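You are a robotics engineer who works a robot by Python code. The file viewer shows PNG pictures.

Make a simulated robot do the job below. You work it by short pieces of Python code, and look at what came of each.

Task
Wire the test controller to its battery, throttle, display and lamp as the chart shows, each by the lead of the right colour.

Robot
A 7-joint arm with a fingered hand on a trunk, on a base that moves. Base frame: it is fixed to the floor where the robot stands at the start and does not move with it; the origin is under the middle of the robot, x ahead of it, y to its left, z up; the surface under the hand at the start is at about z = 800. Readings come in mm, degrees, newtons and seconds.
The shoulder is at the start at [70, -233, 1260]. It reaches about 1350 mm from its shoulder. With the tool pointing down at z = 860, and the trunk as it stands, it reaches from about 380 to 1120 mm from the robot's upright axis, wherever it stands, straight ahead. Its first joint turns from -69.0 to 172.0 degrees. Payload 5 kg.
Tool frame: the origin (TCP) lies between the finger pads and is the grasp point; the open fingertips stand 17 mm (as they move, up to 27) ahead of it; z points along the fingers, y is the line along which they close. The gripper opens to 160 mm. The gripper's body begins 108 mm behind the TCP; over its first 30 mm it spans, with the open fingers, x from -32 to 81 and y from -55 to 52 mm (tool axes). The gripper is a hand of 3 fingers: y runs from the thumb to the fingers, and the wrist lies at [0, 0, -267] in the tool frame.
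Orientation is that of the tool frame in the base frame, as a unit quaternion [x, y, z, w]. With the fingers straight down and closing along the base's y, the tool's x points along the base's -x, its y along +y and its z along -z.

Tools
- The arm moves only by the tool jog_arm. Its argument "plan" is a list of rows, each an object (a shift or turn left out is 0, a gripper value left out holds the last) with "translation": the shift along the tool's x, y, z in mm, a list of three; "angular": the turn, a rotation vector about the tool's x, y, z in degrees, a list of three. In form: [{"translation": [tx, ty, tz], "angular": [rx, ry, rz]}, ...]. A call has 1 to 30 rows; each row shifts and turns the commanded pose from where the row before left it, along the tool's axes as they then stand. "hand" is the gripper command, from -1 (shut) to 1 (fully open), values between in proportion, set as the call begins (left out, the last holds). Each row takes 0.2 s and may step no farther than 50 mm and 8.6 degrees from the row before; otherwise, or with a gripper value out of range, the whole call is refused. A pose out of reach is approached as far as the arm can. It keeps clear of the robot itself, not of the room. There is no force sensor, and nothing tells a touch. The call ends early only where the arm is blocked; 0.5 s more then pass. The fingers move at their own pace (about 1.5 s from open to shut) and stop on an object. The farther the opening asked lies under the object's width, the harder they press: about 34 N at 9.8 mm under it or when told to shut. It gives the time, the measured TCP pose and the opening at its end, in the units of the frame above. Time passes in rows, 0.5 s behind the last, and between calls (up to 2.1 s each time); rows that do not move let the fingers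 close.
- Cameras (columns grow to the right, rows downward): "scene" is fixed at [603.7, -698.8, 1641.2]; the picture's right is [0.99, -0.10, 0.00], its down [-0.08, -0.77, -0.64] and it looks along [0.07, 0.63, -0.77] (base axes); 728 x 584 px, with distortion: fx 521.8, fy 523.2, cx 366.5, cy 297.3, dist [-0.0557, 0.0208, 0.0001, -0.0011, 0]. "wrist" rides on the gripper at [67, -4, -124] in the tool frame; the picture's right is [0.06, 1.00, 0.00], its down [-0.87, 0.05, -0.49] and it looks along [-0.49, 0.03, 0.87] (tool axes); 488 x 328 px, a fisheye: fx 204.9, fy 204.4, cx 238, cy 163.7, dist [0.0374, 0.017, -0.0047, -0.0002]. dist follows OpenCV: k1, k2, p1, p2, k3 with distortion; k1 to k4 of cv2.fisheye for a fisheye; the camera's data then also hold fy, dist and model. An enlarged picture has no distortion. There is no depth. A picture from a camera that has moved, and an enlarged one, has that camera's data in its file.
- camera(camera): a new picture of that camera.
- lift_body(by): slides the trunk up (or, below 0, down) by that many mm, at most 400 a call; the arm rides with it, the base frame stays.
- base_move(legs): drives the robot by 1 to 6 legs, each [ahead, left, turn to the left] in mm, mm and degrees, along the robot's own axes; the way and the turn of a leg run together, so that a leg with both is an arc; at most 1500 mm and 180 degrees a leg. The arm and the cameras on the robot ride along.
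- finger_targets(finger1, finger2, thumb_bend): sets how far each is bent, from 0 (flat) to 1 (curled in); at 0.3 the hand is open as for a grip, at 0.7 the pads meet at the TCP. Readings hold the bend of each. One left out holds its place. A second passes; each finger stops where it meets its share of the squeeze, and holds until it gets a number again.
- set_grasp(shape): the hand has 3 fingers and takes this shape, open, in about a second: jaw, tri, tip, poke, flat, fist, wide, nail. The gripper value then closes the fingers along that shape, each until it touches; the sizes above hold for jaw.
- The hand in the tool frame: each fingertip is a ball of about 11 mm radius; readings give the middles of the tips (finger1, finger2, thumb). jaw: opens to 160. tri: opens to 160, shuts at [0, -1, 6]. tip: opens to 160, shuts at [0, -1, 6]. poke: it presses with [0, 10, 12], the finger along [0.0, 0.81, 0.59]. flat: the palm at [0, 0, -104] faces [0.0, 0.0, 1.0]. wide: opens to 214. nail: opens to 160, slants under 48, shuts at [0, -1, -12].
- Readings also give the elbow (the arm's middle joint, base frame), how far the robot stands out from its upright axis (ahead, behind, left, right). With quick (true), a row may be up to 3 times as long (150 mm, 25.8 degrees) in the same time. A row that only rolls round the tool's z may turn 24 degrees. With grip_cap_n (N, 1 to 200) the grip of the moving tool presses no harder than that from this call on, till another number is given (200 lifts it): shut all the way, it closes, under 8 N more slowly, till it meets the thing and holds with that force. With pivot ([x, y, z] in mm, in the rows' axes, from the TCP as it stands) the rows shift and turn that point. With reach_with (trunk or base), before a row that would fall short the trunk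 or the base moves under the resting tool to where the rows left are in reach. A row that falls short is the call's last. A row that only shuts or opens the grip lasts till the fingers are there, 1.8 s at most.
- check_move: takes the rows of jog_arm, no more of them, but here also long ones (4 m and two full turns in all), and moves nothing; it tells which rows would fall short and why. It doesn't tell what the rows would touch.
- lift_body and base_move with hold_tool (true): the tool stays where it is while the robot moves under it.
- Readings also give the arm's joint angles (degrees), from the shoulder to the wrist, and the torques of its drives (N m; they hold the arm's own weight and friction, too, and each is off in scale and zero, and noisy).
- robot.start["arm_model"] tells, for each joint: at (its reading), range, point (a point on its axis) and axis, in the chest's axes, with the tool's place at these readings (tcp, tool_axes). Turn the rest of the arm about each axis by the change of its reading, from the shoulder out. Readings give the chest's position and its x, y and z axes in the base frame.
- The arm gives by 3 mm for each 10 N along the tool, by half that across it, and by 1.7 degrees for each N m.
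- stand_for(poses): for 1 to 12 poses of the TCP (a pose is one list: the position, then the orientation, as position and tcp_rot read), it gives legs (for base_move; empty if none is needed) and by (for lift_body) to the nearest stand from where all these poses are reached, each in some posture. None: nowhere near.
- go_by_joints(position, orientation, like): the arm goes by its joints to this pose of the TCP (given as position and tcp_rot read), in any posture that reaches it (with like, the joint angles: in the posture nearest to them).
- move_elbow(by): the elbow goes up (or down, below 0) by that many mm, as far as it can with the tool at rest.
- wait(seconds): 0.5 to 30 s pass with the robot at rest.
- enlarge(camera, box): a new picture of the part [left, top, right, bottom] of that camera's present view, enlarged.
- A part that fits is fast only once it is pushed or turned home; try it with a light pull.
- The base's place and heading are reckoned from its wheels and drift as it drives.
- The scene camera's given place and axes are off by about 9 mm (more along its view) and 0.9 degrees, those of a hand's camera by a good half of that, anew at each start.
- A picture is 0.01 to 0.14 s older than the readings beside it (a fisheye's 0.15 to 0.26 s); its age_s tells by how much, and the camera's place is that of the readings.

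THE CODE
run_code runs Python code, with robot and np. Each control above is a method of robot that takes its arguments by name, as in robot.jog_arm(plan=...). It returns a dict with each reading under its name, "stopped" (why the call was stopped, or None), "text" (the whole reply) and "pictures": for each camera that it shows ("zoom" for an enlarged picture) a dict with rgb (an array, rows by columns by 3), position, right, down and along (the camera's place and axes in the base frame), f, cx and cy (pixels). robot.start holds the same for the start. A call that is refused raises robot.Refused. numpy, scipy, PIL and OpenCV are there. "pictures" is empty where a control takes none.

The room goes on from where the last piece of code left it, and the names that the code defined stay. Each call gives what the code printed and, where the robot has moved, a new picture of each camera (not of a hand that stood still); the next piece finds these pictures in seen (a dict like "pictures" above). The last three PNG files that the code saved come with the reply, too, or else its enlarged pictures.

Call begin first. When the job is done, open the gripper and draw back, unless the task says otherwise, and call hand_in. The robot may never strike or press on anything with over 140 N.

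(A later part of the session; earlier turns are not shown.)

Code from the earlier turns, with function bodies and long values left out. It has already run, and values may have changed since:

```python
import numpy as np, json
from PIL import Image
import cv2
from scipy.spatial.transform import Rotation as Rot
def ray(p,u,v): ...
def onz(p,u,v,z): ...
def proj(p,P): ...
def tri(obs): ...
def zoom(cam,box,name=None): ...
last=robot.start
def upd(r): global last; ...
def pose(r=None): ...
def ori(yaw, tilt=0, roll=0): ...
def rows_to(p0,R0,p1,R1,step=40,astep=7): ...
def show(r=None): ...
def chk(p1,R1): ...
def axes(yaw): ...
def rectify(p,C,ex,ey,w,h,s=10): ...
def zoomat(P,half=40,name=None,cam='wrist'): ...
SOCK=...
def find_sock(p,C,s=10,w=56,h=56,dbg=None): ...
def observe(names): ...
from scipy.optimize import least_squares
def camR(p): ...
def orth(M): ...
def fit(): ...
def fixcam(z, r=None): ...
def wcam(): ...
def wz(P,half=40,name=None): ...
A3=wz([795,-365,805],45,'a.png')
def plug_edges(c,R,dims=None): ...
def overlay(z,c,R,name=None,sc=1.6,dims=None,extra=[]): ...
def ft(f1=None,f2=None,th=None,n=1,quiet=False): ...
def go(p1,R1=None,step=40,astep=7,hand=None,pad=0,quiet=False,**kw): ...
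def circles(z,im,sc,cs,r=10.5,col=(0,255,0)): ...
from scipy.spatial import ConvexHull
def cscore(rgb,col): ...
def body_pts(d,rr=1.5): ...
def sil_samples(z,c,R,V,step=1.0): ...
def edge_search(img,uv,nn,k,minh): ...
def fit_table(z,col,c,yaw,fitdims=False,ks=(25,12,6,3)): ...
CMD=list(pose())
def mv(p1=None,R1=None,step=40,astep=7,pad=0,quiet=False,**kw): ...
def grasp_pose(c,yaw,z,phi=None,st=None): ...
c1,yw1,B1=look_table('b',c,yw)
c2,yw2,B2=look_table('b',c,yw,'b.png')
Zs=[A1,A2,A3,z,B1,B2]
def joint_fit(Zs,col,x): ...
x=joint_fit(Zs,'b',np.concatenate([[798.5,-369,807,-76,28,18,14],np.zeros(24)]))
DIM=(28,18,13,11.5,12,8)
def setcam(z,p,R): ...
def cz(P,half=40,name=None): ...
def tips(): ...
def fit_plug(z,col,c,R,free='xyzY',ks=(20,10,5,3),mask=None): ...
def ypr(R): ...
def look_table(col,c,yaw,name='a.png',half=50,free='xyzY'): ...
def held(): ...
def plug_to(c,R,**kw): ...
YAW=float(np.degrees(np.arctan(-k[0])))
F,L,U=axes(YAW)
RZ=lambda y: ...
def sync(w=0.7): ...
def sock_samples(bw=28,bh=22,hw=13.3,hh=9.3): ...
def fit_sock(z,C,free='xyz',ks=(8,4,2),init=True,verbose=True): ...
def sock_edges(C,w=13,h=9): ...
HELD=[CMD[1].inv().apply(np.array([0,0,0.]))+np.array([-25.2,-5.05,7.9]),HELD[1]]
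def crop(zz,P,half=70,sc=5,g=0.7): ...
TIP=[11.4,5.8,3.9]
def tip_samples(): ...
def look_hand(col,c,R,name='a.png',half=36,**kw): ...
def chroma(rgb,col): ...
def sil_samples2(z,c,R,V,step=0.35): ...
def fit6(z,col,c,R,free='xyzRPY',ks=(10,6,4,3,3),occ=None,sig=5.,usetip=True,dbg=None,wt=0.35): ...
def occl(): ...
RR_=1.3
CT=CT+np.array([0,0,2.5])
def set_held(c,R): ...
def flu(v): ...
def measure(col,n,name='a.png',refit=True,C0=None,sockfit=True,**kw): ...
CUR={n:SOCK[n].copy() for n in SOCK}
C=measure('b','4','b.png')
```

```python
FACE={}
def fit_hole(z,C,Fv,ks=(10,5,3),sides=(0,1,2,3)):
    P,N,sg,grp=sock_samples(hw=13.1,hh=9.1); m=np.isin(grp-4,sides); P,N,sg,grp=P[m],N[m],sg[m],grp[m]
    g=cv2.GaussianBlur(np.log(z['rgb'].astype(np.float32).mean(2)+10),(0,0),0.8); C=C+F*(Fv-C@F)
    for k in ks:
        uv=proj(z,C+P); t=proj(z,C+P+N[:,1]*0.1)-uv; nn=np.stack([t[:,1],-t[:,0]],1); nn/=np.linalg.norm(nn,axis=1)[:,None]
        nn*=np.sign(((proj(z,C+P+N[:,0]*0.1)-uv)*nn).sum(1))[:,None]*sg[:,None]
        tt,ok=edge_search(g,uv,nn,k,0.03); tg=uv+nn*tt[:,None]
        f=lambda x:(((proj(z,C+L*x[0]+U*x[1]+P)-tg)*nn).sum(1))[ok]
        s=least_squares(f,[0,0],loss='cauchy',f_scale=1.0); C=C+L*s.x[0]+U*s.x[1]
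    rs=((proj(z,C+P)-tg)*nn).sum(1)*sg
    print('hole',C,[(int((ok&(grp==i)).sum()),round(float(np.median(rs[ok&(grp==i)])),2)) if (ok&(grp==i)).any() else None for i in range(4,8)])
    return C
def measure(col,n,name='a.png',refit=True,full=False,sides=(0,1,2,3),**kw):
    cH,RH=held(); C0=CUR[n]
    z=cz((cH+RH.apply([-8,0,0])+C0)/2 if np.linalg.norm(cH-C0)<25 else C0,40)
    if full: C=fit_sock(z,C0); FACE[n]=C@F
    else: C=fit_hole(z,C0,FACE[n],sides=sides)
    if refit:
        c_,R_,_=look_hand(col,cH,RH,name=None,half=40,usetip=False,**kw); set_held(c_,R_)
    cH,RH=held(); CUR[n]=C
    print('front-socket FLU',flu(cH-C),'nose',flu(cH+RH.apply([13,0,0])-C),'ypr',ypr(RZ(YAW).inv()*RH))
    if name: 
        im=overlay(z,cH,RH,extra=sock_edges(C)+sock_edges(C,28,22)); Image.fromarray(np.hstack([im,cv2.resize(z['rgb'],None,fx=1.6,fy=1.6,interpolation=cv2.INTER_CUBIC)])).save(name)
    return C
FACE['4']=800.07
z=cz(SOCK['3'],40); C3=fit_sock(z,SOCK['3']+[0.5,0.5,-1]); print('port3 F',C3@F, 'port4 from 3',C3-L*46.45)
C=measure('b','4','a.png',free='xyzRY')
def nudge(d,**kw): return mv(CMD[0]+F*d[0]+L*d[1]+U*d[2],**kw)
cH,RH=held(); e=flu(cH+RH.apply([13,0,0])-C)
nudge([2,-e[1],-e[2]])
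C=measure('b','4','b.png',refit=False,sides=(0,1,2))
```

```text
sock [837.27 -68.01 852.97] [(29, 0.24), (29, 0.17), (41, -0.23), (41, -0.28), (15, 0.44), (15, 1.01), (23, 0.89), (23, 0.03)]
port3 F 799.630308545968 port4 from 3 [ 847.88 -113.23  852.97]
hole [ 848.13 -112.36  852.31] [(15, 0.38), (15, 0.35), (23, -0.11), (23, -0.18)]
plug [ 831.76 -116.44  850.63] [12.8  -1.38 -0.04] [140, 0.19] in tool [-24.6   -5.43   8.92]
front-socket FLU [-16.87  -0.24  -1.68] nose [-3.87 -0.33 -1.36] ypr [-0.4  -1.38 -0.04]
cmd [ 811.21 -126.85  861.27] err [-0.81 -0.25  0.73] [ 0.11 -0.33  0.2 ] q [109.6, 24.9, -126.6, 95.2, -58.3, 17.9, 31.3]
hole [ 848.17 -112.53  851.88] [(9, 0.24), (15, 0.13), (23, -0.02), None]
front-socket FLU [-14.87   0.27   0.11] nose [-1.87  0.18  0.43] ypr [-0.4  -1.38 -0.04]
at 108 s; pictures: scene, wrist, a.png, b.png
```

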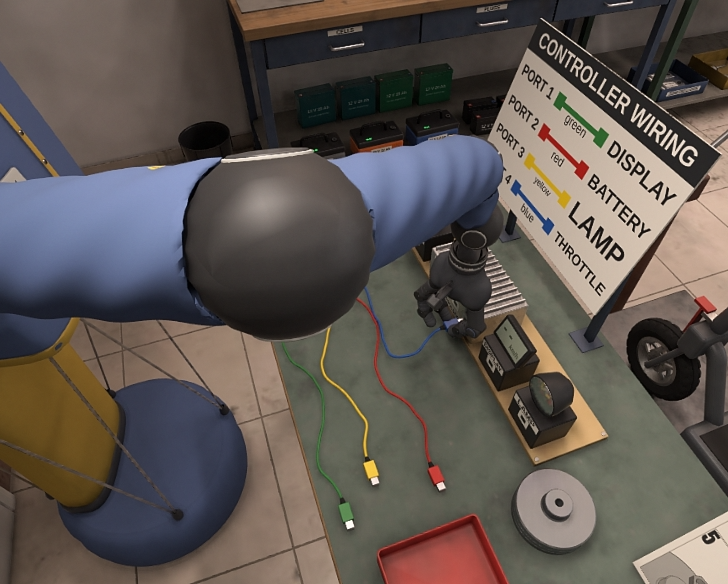

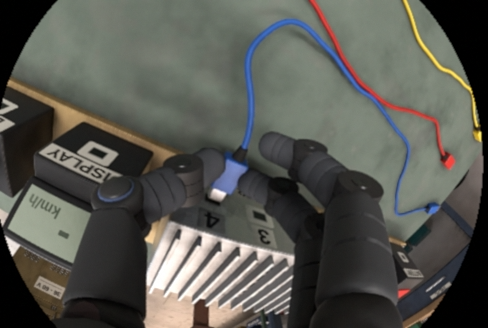

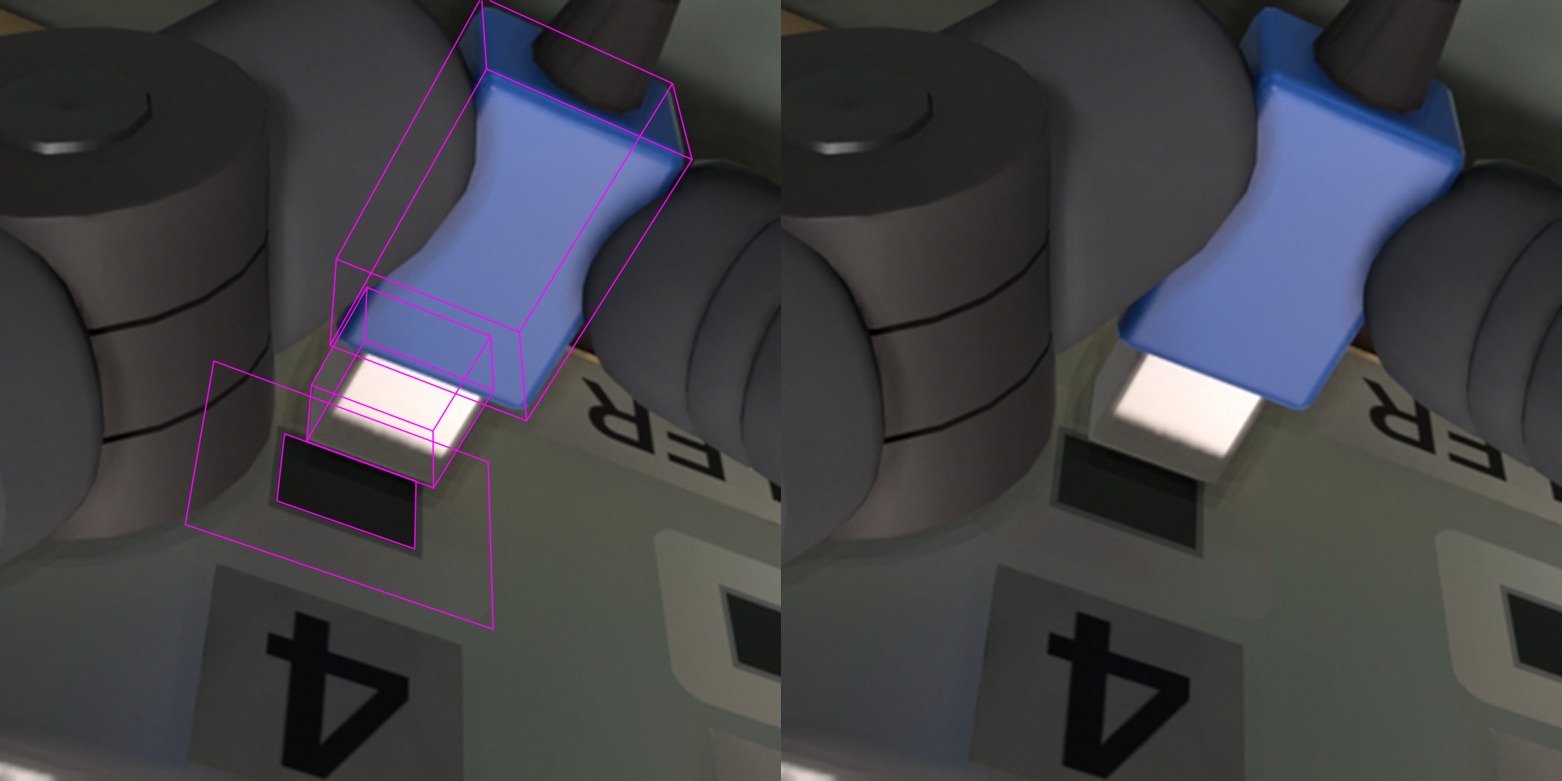

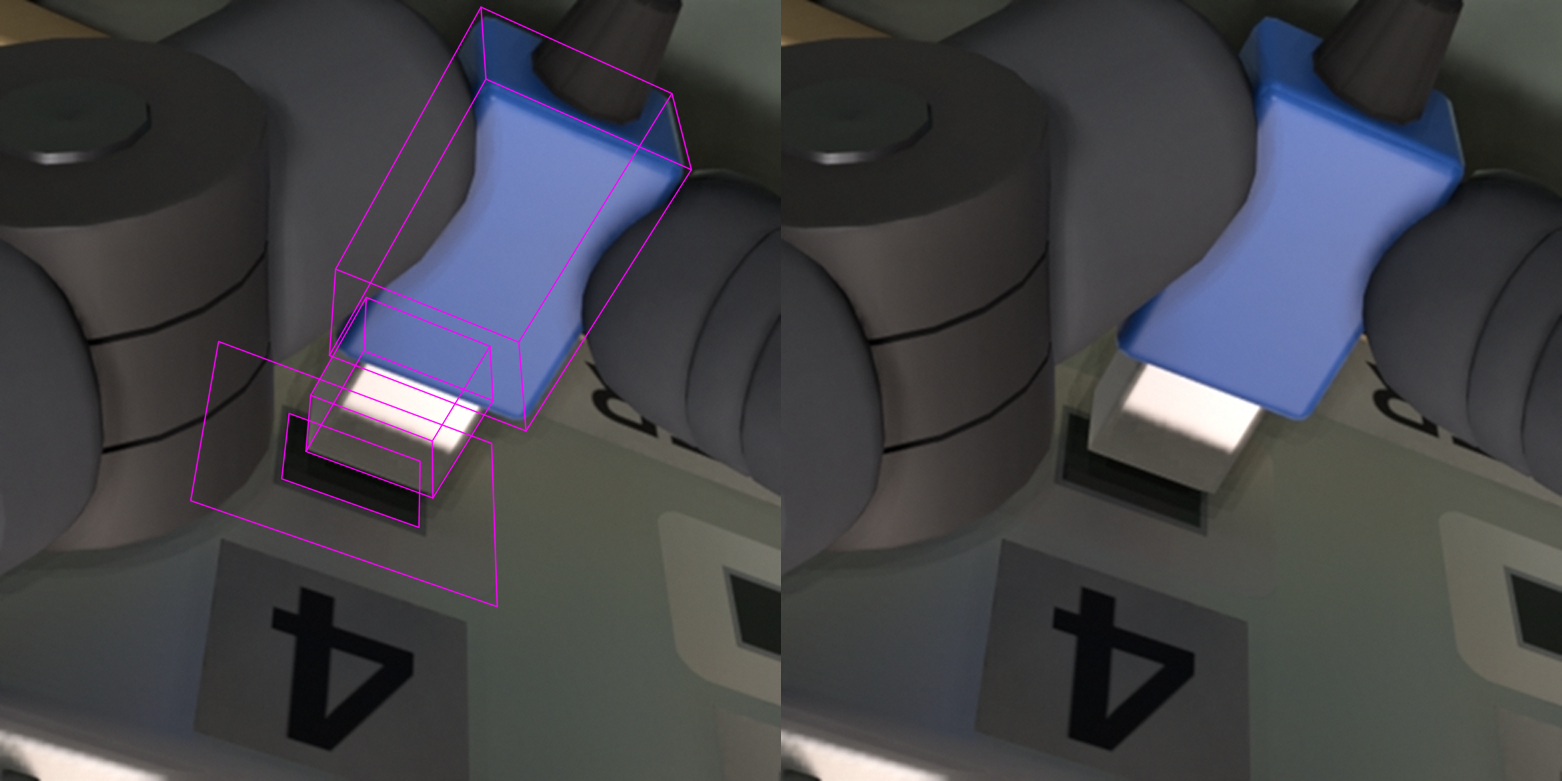

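```python
def track(col,n,name='a.png',ref=None):
    cH,RH=held()
    c_,R_,z=look_hand(col,cH,RH,name=None,half=40,usetip=False,free='xyzRY',ks=(8,4,3))
    print('   pose err FLU',flu(pose()[0]-CMD[0]),'tq',last['joint torques'],'tips',last['fingertips'][1:])
    if ref:
        z3_=cz(CUR[ref],40); C3=fit_sock(z3_,CUR[ref],verbose=False); print('   ref shift FLU',flu(C3-CUR[ref]))
    print('   cmd front-socket',flu(cH-CUR[n]))
    if name:
        z=cz(cH+RH.apply([0,0,0]),40); Image.fromarray(cv2.resize((255*(z['rgb']/255.)**0.7).astype(np.uint8),None,fx=1.5,fy=1.5,interpolation=cv2.INTER_CUBIC)).save(name)
CUR['3']=fit_sock(cz(CUR['3'],40),CUR['3'])
track('b','4',None,'3')
nudge([3,0,0],quiet=True); track('b','4','a.png','3')
nudge([3,0,0],quiet=True); track('b','4','b.png','3')
```

```text
sock [837.24 -68.25 852.59] [(26, 0.27), (28, 0.15), (41, -0.2), (37, -0.31), (15, 0.43), (15, 1.01), (23, 0.9), (23, -0.05)]
plug [ 833.61 -115.69  852.01] [12.79 -1.38  0.06] [140, 0.15] in tool [-24.57  -5.44   8.9 ]
   pose err FLU [-0.84 -0.06  0.73] tq [53.55, -0.64, 16.89, -6.72, -0.69, 0.04, -0.17] tips [[-14.9, 18.0, 6.3], [0.5, -13.4, 4.1]]
   ref shift FLU [-0.14 -0.04  0.24]
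   cmd front-socket [-14.87   0.27   0.11]
plug [ 836.52 -115.01  852.03] [12.75 -1.38  0.01] [140, 0.17] in tool [-24.55  -5.44   8.88]
   pose err FLU [-1.06 -1.33 -0.37] tq [54.2, 0.09, 16.61, -7.01, -0.73, -0.02, -0.01] tips [[-14.9, 18.0, 6.3], [0.5, -13.4, 4.1]]
   ref shift FLU [0.72 0.83 0.64]
   cmd front-socket [-11.87   0.27   0.11]
plug [ 839.27 -114.37  851.92] [10.97 -1.42 -2.12] [125, 0.18] in tool [-24.39  -5.37   9.  ]
   pose err FLU [-1.26 -0.34  0.53] tq [55.16, 0.83, 17.01, -7.1, -0.69, -0.11, -0.21] tips [[-15.7, 17.1, 6.3], [0.0, -11.5, 3.4]]
   ref shift FLU [ 0.21 -0.17  1.23]
   cmd front-socket [-8.87  0.27  0.11]
at 110 s; pictures: scene, wrist, a.png, b.png
```

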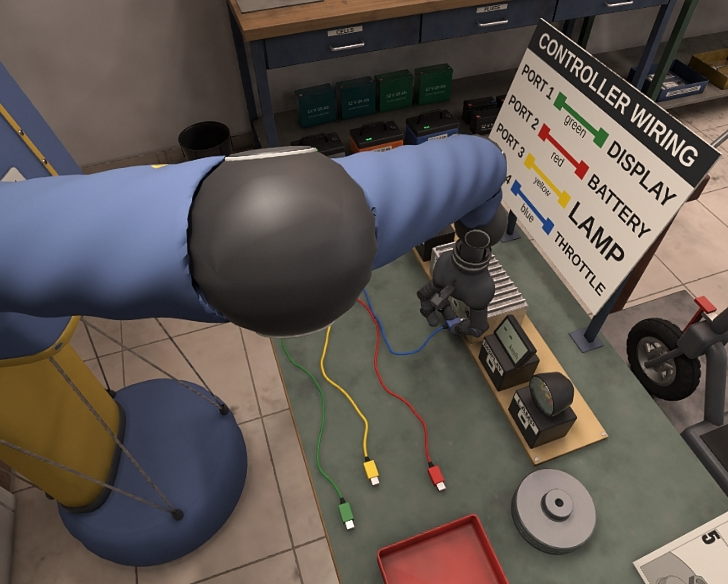

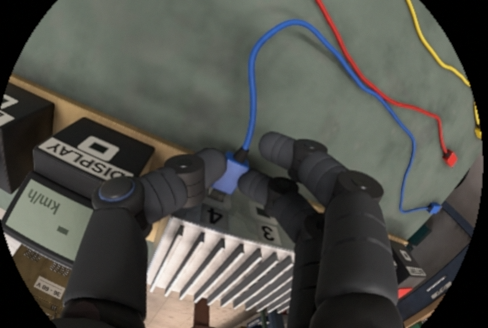

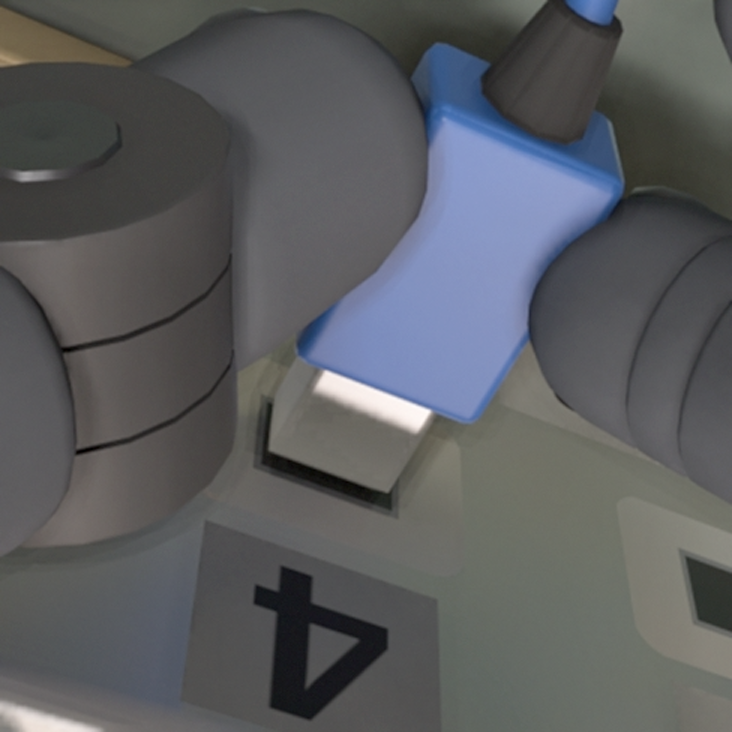

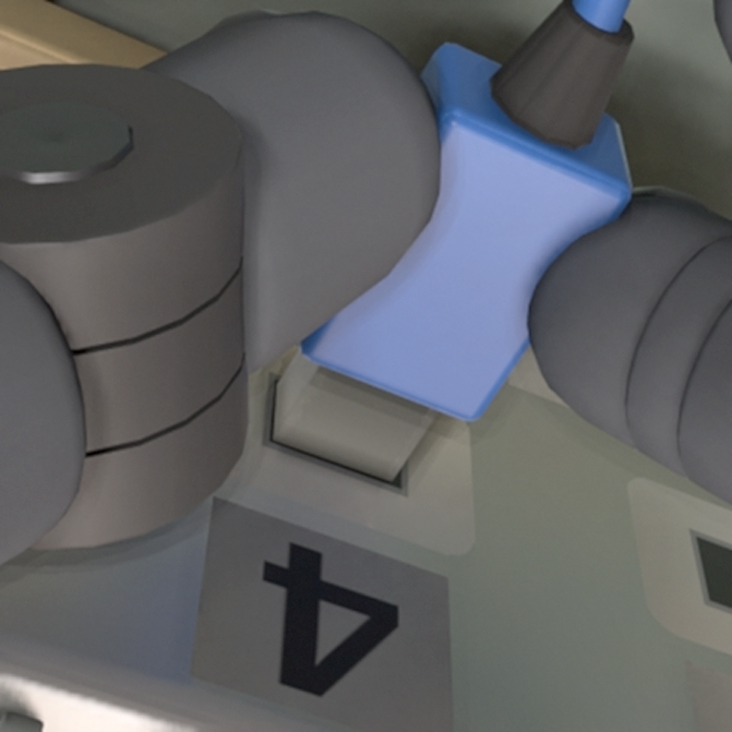

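```python
nudge([3,0,0.3],quiet=True); track('b','4','a.png','3')
nudge([3,0,0],quiet=True); track('b','4','b.png','3')
nudge([3,0,0],quiet=True); track('b','4','c.png','3')
```

```text
plug [ 842.06 -113.59  851.51] [10.23 -1.47 -3.58] [127, 0.13] in tool [-24.34  -5.26   9.71]
   pose err FLU [-1.71  0.91  1.23] tq [54.88, -1.33, 16.87, -9.43, 0.12, -0.65, -0.21] tips [[-15.0, 18.4, 6.3], [0.0, -11.5, 3.4]]
   ref shift FLU [ 2.   -0.06  0.31]
   cmd front-socket [-5.87  0.27  0.41]
plug [ 844.7  -112.59  851.76] [11.   -1.43 -2.92] [127, 0.13] in tool [-24.31  -4.83   9.49]
   pose err FLU [-3.01 -0.62  0.13] tq [56.16, 0.12, 17.19, -9.8, -0.09, -1.06, -0.11] tips [[-15.0, 18.4, 6.3], [0.0, -11.5, 3.4]]
   ref shift FLU [ 2.14 -1.04  2.89]
   cmd front-socket [-2.87  0.27  0.41]
plug [ 847.22 -111.82  851.74] [10.28 -1.45 -2.95] [127, 0.18] in tool [-24.05  -4.52   9.53]
   pose err FLU [-3.76 -0.63 -0.27] tq [56.37, -0.5, 18.32, -12.05, 0.83, -1.64, -0.07] tips [[-15.0, 18.4, 6.3], [0.0, -11.5, 3.4]]
   ref shift FLU [ 5.87  2.   -1.49]
   cmd front-socket [0.13 0.27 0.41]
at 112 s; pictures: scene, wrist, a.png, b.png, c.png
```

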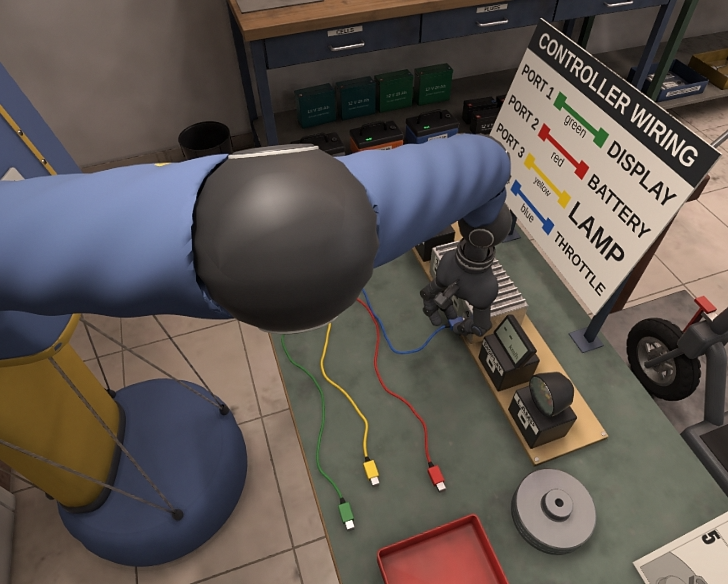

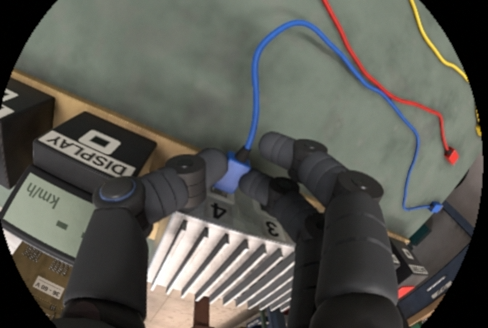

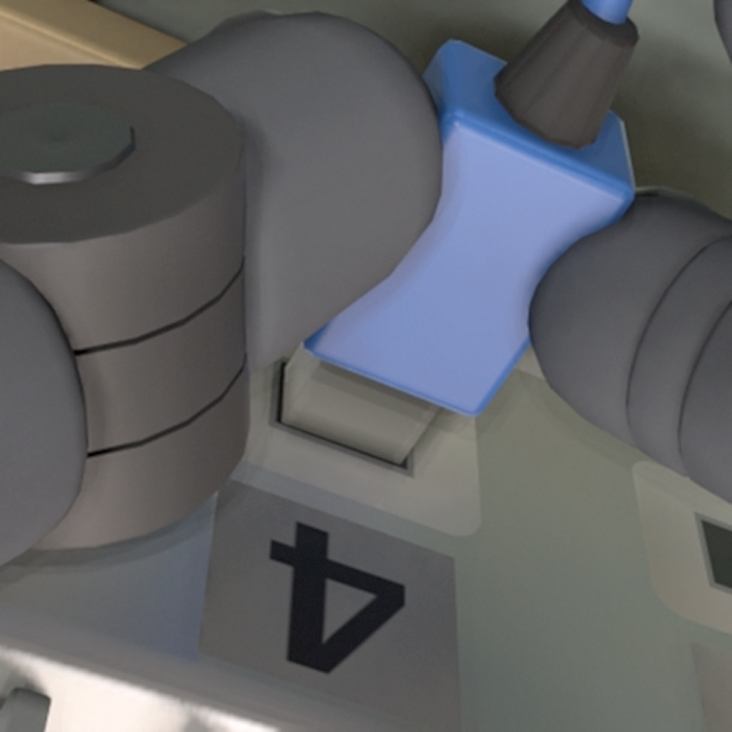

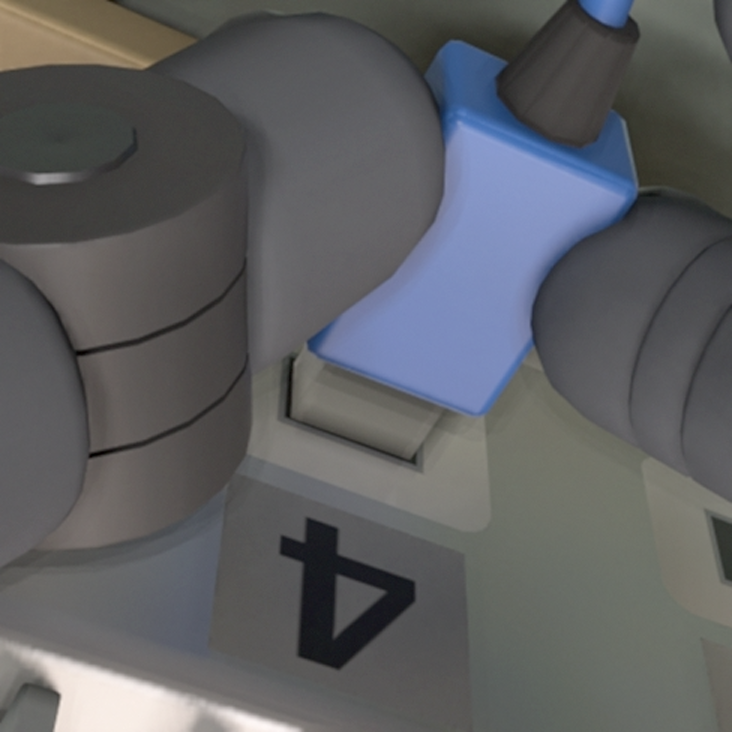

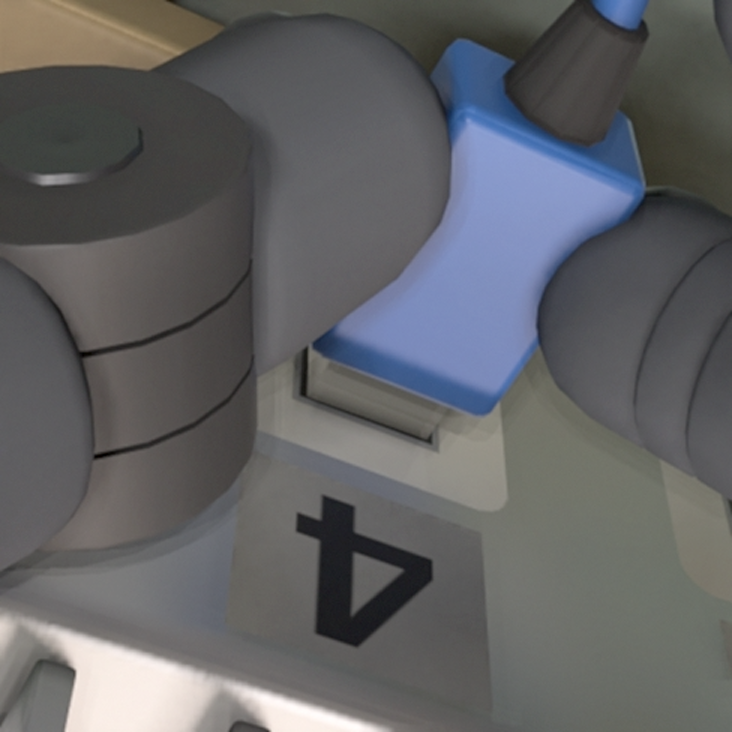

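```python
zoomat(CUR['4']-F*10-L*20+U*20,45,'a.png',cam='scene')
nudge([3,0,0],quiet=True); track('b','4','b.png')
nudge([3,0,0],quiet=True); track('b','4','c.png')
```

```text
plug [ 849.81 -111.17  851.91] [ 9.77 -1.47 -3.12] [128, 0.19] in tool [-23.77  -4.33   9.38]
   pose err FLU [-5.22  0.24 -0.37] tq [57.84, -2.04, 18.85, -14.82, 1.92, -2.58, -0.12] tips [[-14.4, 19.1, 5.7], [-0.3, -11.8, 3.5]]
   cmd front-socket [3.13 0.27 0.41]
plug [861.51 -99.6  832.49] [ 7.01 -1.64 -5.08] [71, 0.15] in tool [-37.38  -2.36  28.96]
   pose err FLU [-3.9  -1.08  0.03] tq [59.46, -1.72, 20.44, -14.42, 2.9, -2.68, -0.3] tips [[-14.4, 19.1, 5.7], [-0.6, -9.0, 1.7]]
   cmd front-socket [6.13 0.27 0.41]
at 113 s; pictures: scene, wrist, a.png, b.png, c.png
```

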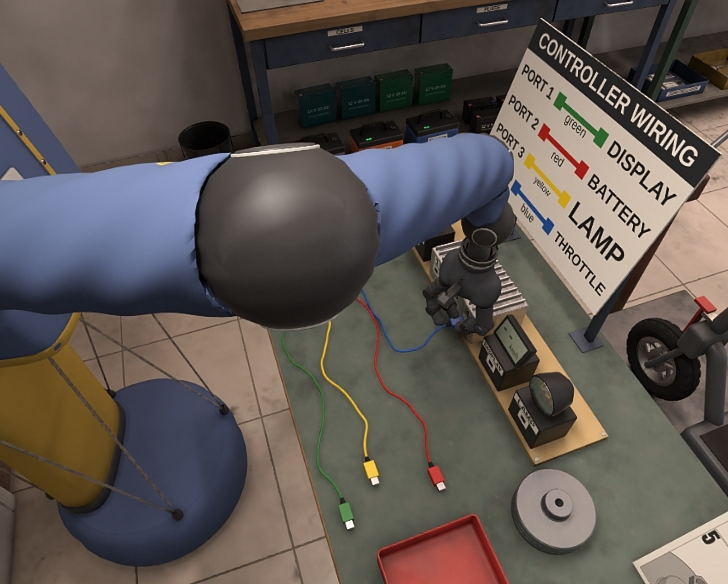

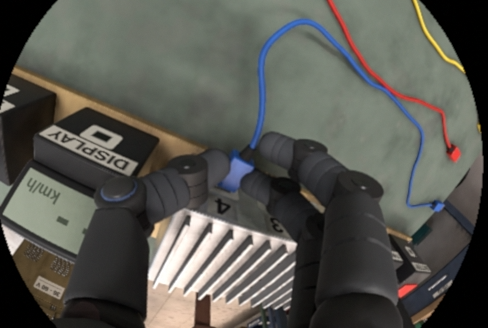

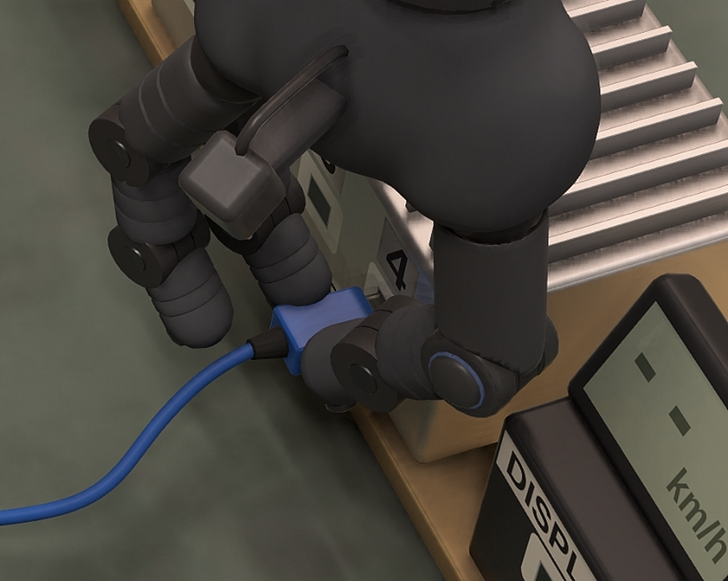

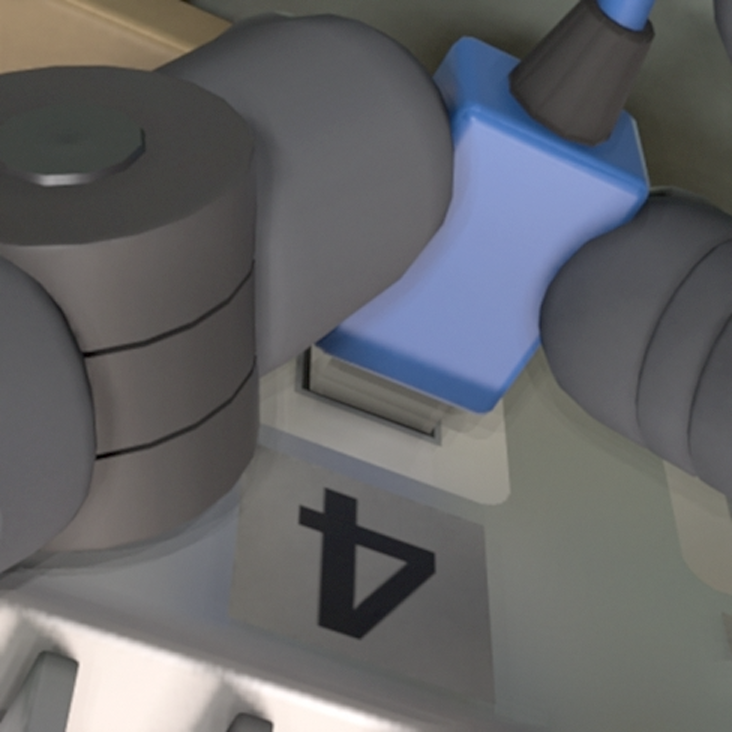

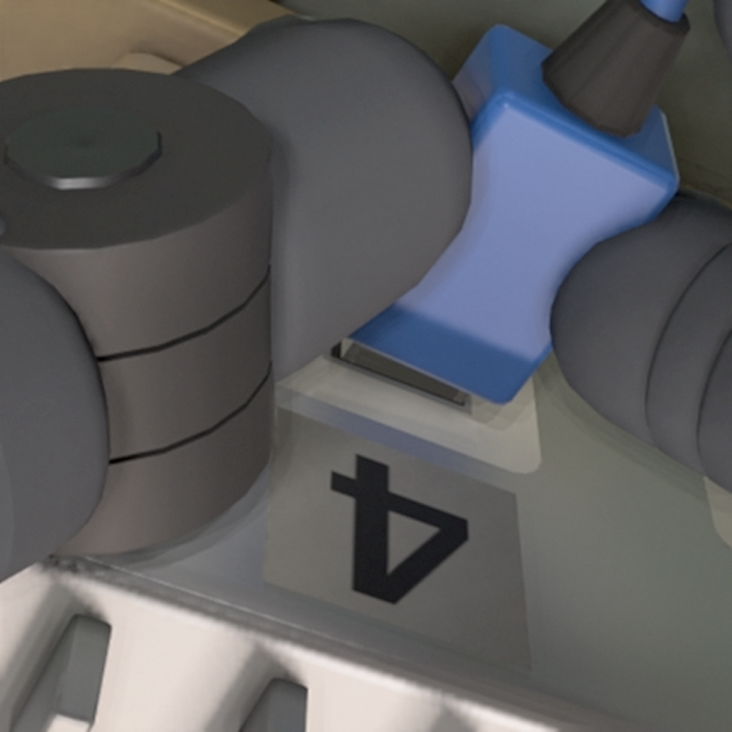

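```python
nudge([-6,0,0],quiet=True); print(last['joint torques'],flu(pose()[0]-CMD[0]))
ft(None,0.62,0.62,n=2)
def view(P,name='a.png',half=40):
    z=cz(P,half); Image.fromarray(cv2.resize((255*(z['rgb']/255.)**0.7).astype(np.uint8),None,fx=1.5,fy=1.5,interpolation=cv2.INTER_CUBIC)).save(name); return z
view(CUR['4']-F*10)
nudge([-15,0,0],step=5)
view(CUR['4']-F*10,'b.png')
zoomat(CUR['4']-F*10,45,'c.png',cam='scene')
```

```text
[55.14, -1.16, 18.58, -6.48, -0.07, 0.3, -0.27] [-0.07 -0.26  0.93]
(None, 0.62, 0.62) [0.6, 0.62, 0.62] [[15.1, 29.0, 7.2], [-15.0, 26.9, 6.0], [0.0, -27.6, 5.6]] 44.7
cmd [ 811.21 -126.85  861.57] err [-0.01 -1.65  1.13] [ 0.28 -0.51  0.05] q [109.3, 25.2, -126.1, 95.1, -58.8, 17.6, 31.1]
at 117 s; pictures: scene, wrist, a.png, b.png, c.png
```

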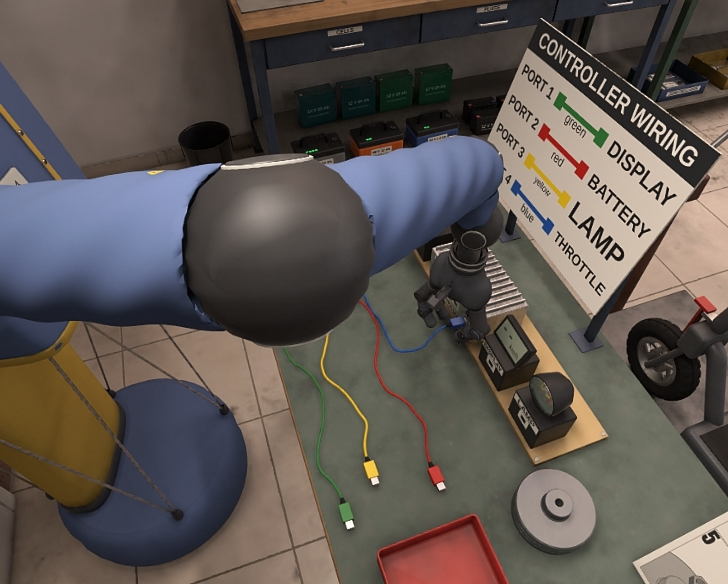

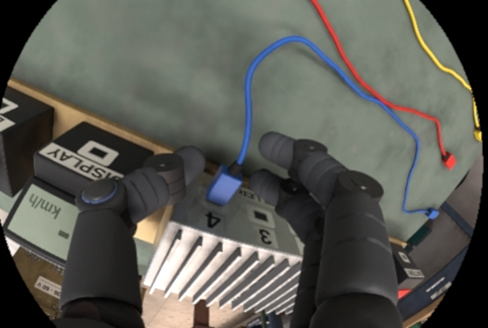

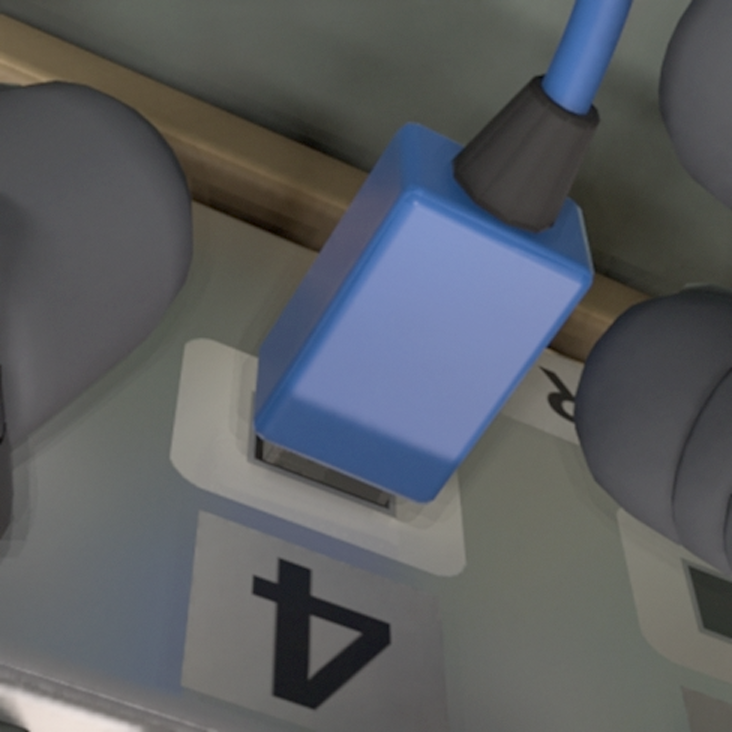

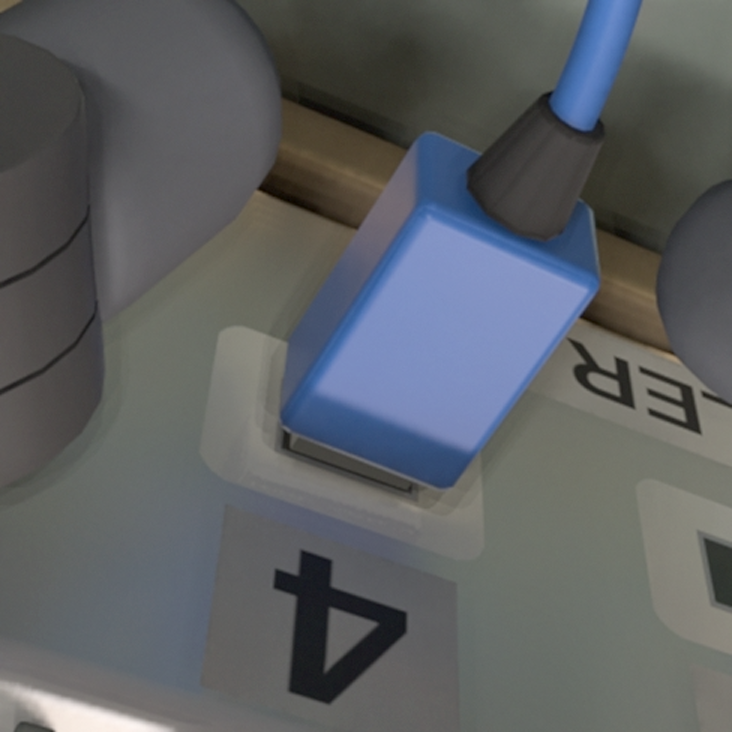

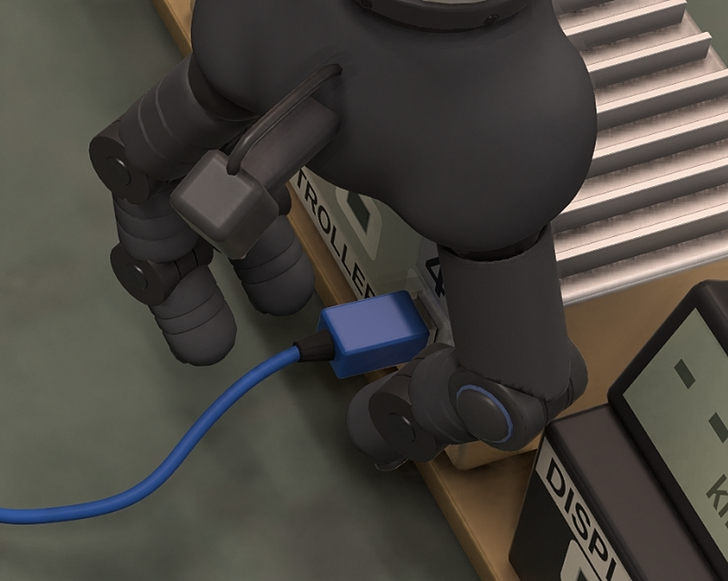

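```python
def gap(col,n,name='a.png',g0=3,free='xyzRPY'):
    C0=CUR[n]; z=cz(C0-F*13,40); dbg=[]
    cc,RR,q=fit6(z,col,C0-F*g0,RZ(YAW),free=free,occ=occl(),usetip=False,dbg=dbg,ks=(20,12,6,4,3),sig=1.0)
    print('plug',flu(cc-C0),ypr(RZ(YAW).inv()*RR),q)
    if name: Image.fromarray(np.hstack([overlay(z,cc,RR,extra=sock_edges(C0)+sock_edges(C0,28,22)),cv2.resize((255*(z['rgb']/255.)**0.7).astype(np.uint8),None,fx=1.6,fy=1.6,interpolation=cv2.INTER_CUBIC)])).save(name)
    return cc,RR,z
cc,RR,z=gap('b','4')
def pinch_pose(M,heading,phi,tilt,Mt=(-7.5,-0.5,5.0)):
    R=RZ(heading)*Rot.from_euler('y',-tilt,degrees=True)*ori(phi,0)
    return np.array(M)-R.apply(Mt),R
ft(0.57,None,None)
p,R=pinch_pose(cc-F*43,YAW,29,12); mv(p,R,step=5,astep=3)
cc,RR,z=gap('b','4','b.png')
```

```text
plug [-3.07  1.12 -0.19] [-2.43  2.35 -0.87] [253, 0.12]
(0.57, None, None) [0.56, 0.62, 0.62] [[14.6, 38.3, 6.0], [-15.0, 26.9, 6.0], [0.0, -27.6, 5.6]] 52.7
cmd [ 796.3  -126.83  855.17] err [ 0.    0.13 -0.07] [-0.08  0.03 -0.12] q [110.3, 28.7, -126.1, 106.8, -54.9, -1.0, 33.3]
plug [-1.7   0.35 -0.24] [-2.3   1.13 -0.37] [247, 0.14]
at 119 s; pictures: scene, wrist, a.png, b.png
```

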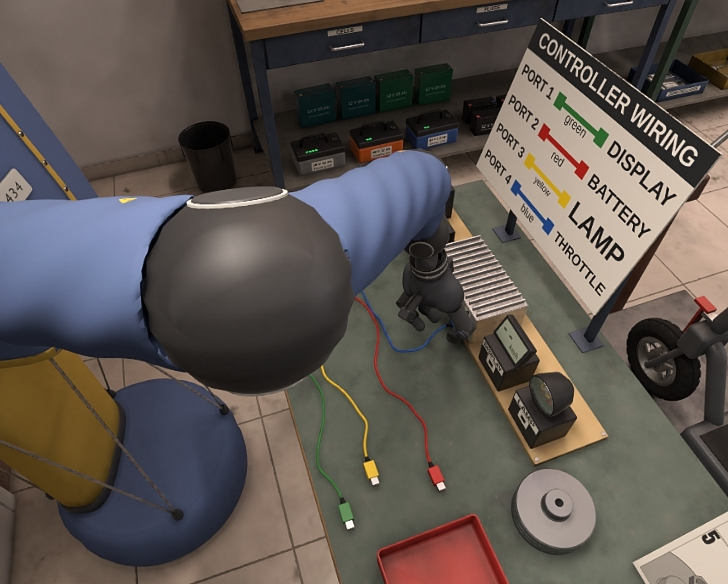

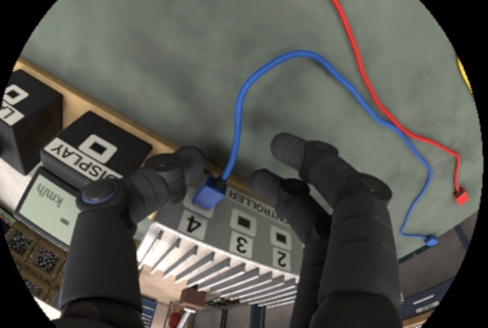

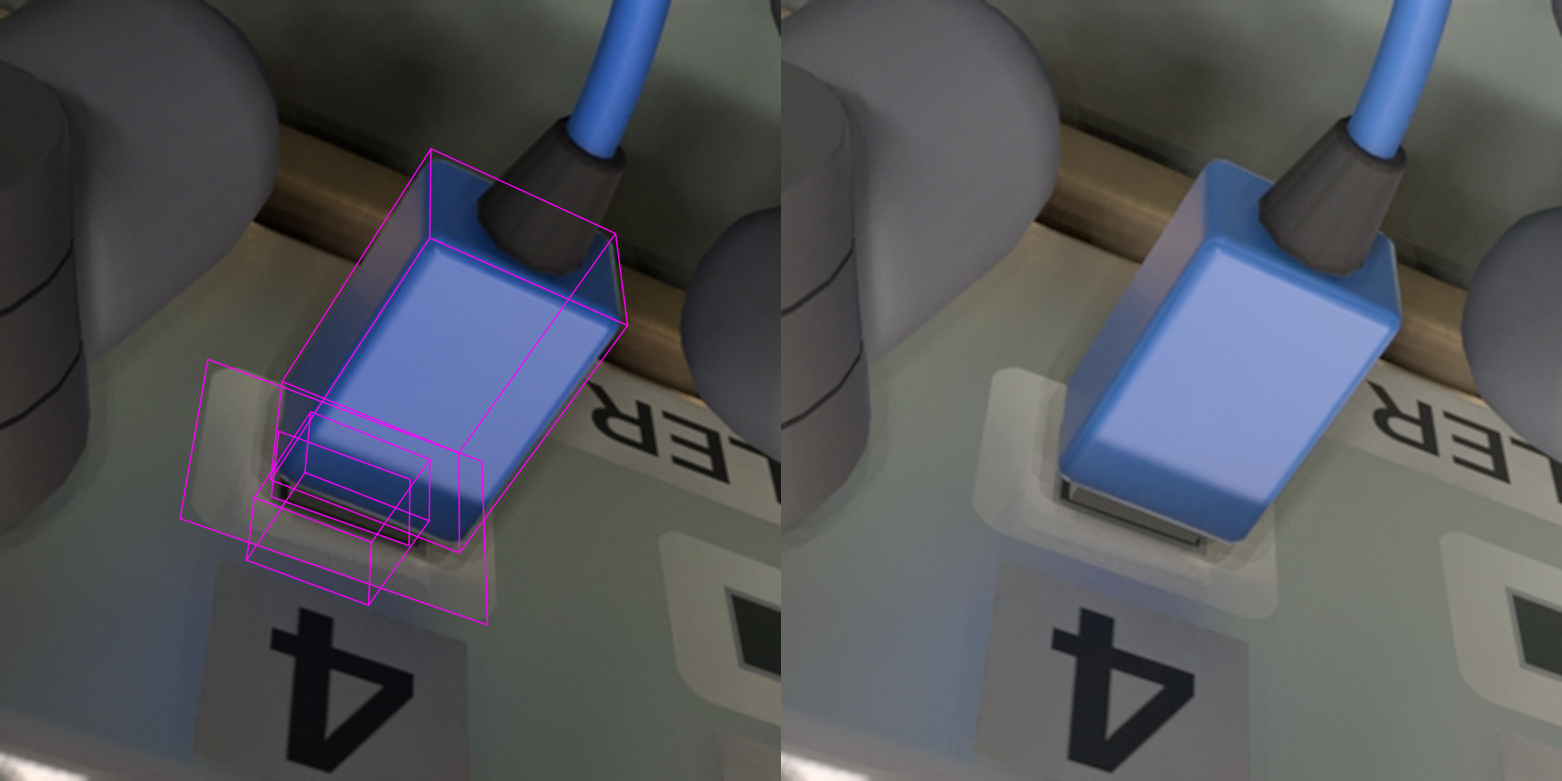

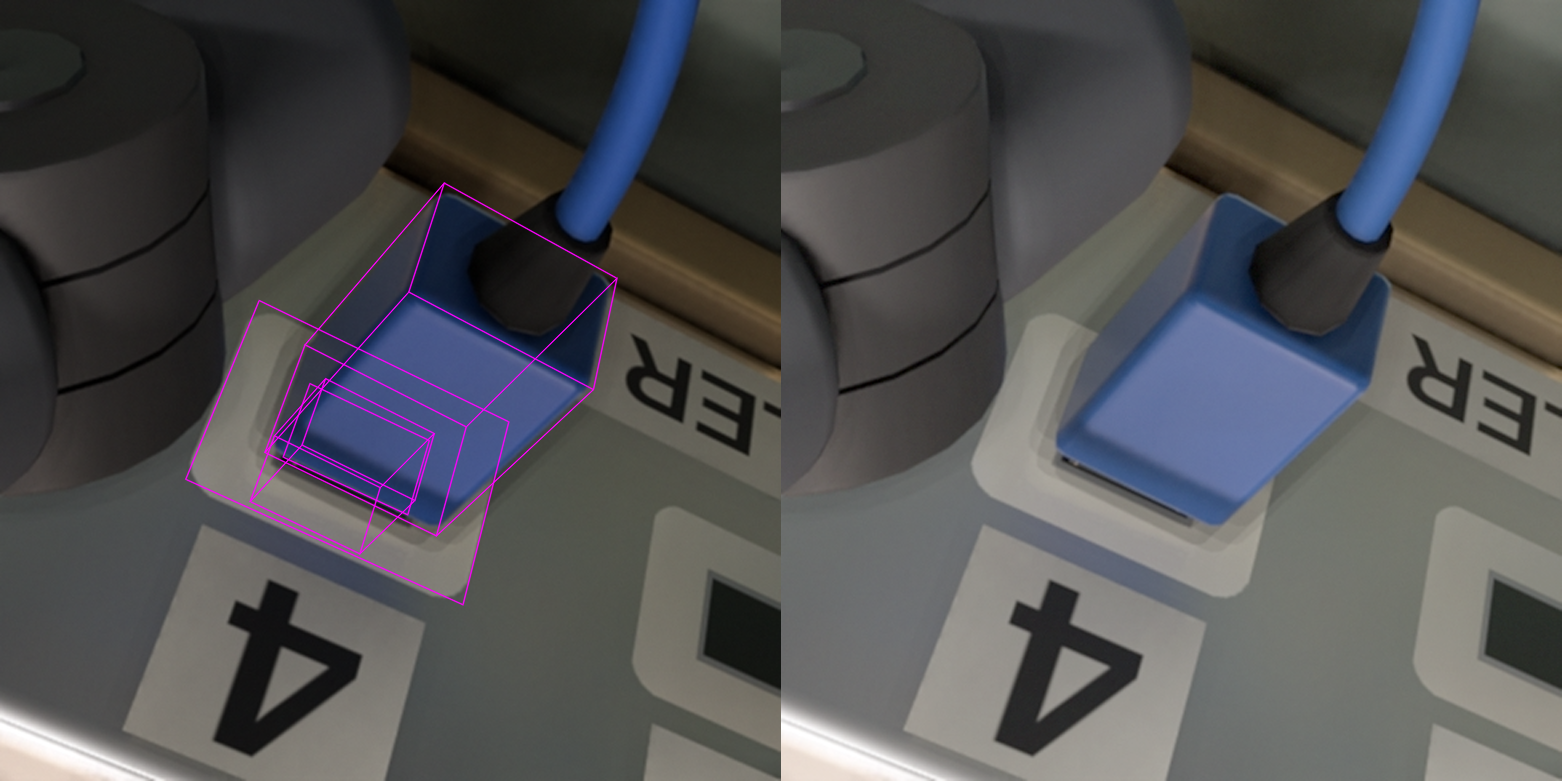

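```python
ft(None,0.68,0.68,n=2)
view(CUR['4']-F*18,'a.png')
def status(): print('   err FLU',flu(pose()[0]-CMD[0]),'tq',last['joint torques'],'tips',last['fingertips'][1:])
status()
for i in range(3):
    nudge([3.5,0,0],quiet=True); status()
view(CUR['4']-F*12,'b.png')
```

```text
(None, 0.68, 0.68) [0.56, 0.68, 0.68] [[14.6, 38.3, 6.0], [-15.5, 13.3, 5.4], [-0.4, -16.1, 4.6]] 41.2
   err FLU [-0.13 -0.14 -0.47] tq [51.71, -1.28, 17.77, -5.44, -0.41, -0.29, -0.29] tips [[-15.5, 13.3, 5.4], [-0.4, -16.1, 4.6]]
   err FLU [0.5  0.84 0.43] tq [50.99, -1.21, 16.66, -4.4, -0.48, -0.3, -0.24] tips [[-15.5, 13.3, 5.4], [-0.4, -16.1, 4.6]]
   err FLU [-1.32  0.55 -0.17] tq [51.28, -1.53, 17.52, -5.7, -0.47, -0.14, -0.15] tips [[-15.5, 13.3, 5.4], [-0.4, -16.1, 4.6]]
   err FLU [-2.2  -0.99 -0.07] tq [52.65, -1.84, 19.04, -6.81, -0.05, -0.45, -0.22] tips [[-15.4, 14.4, 6.3], [-0.4, -16.1, 4.6]]
at 123 s; pictures: scene, wrist, a.png, b.png
```

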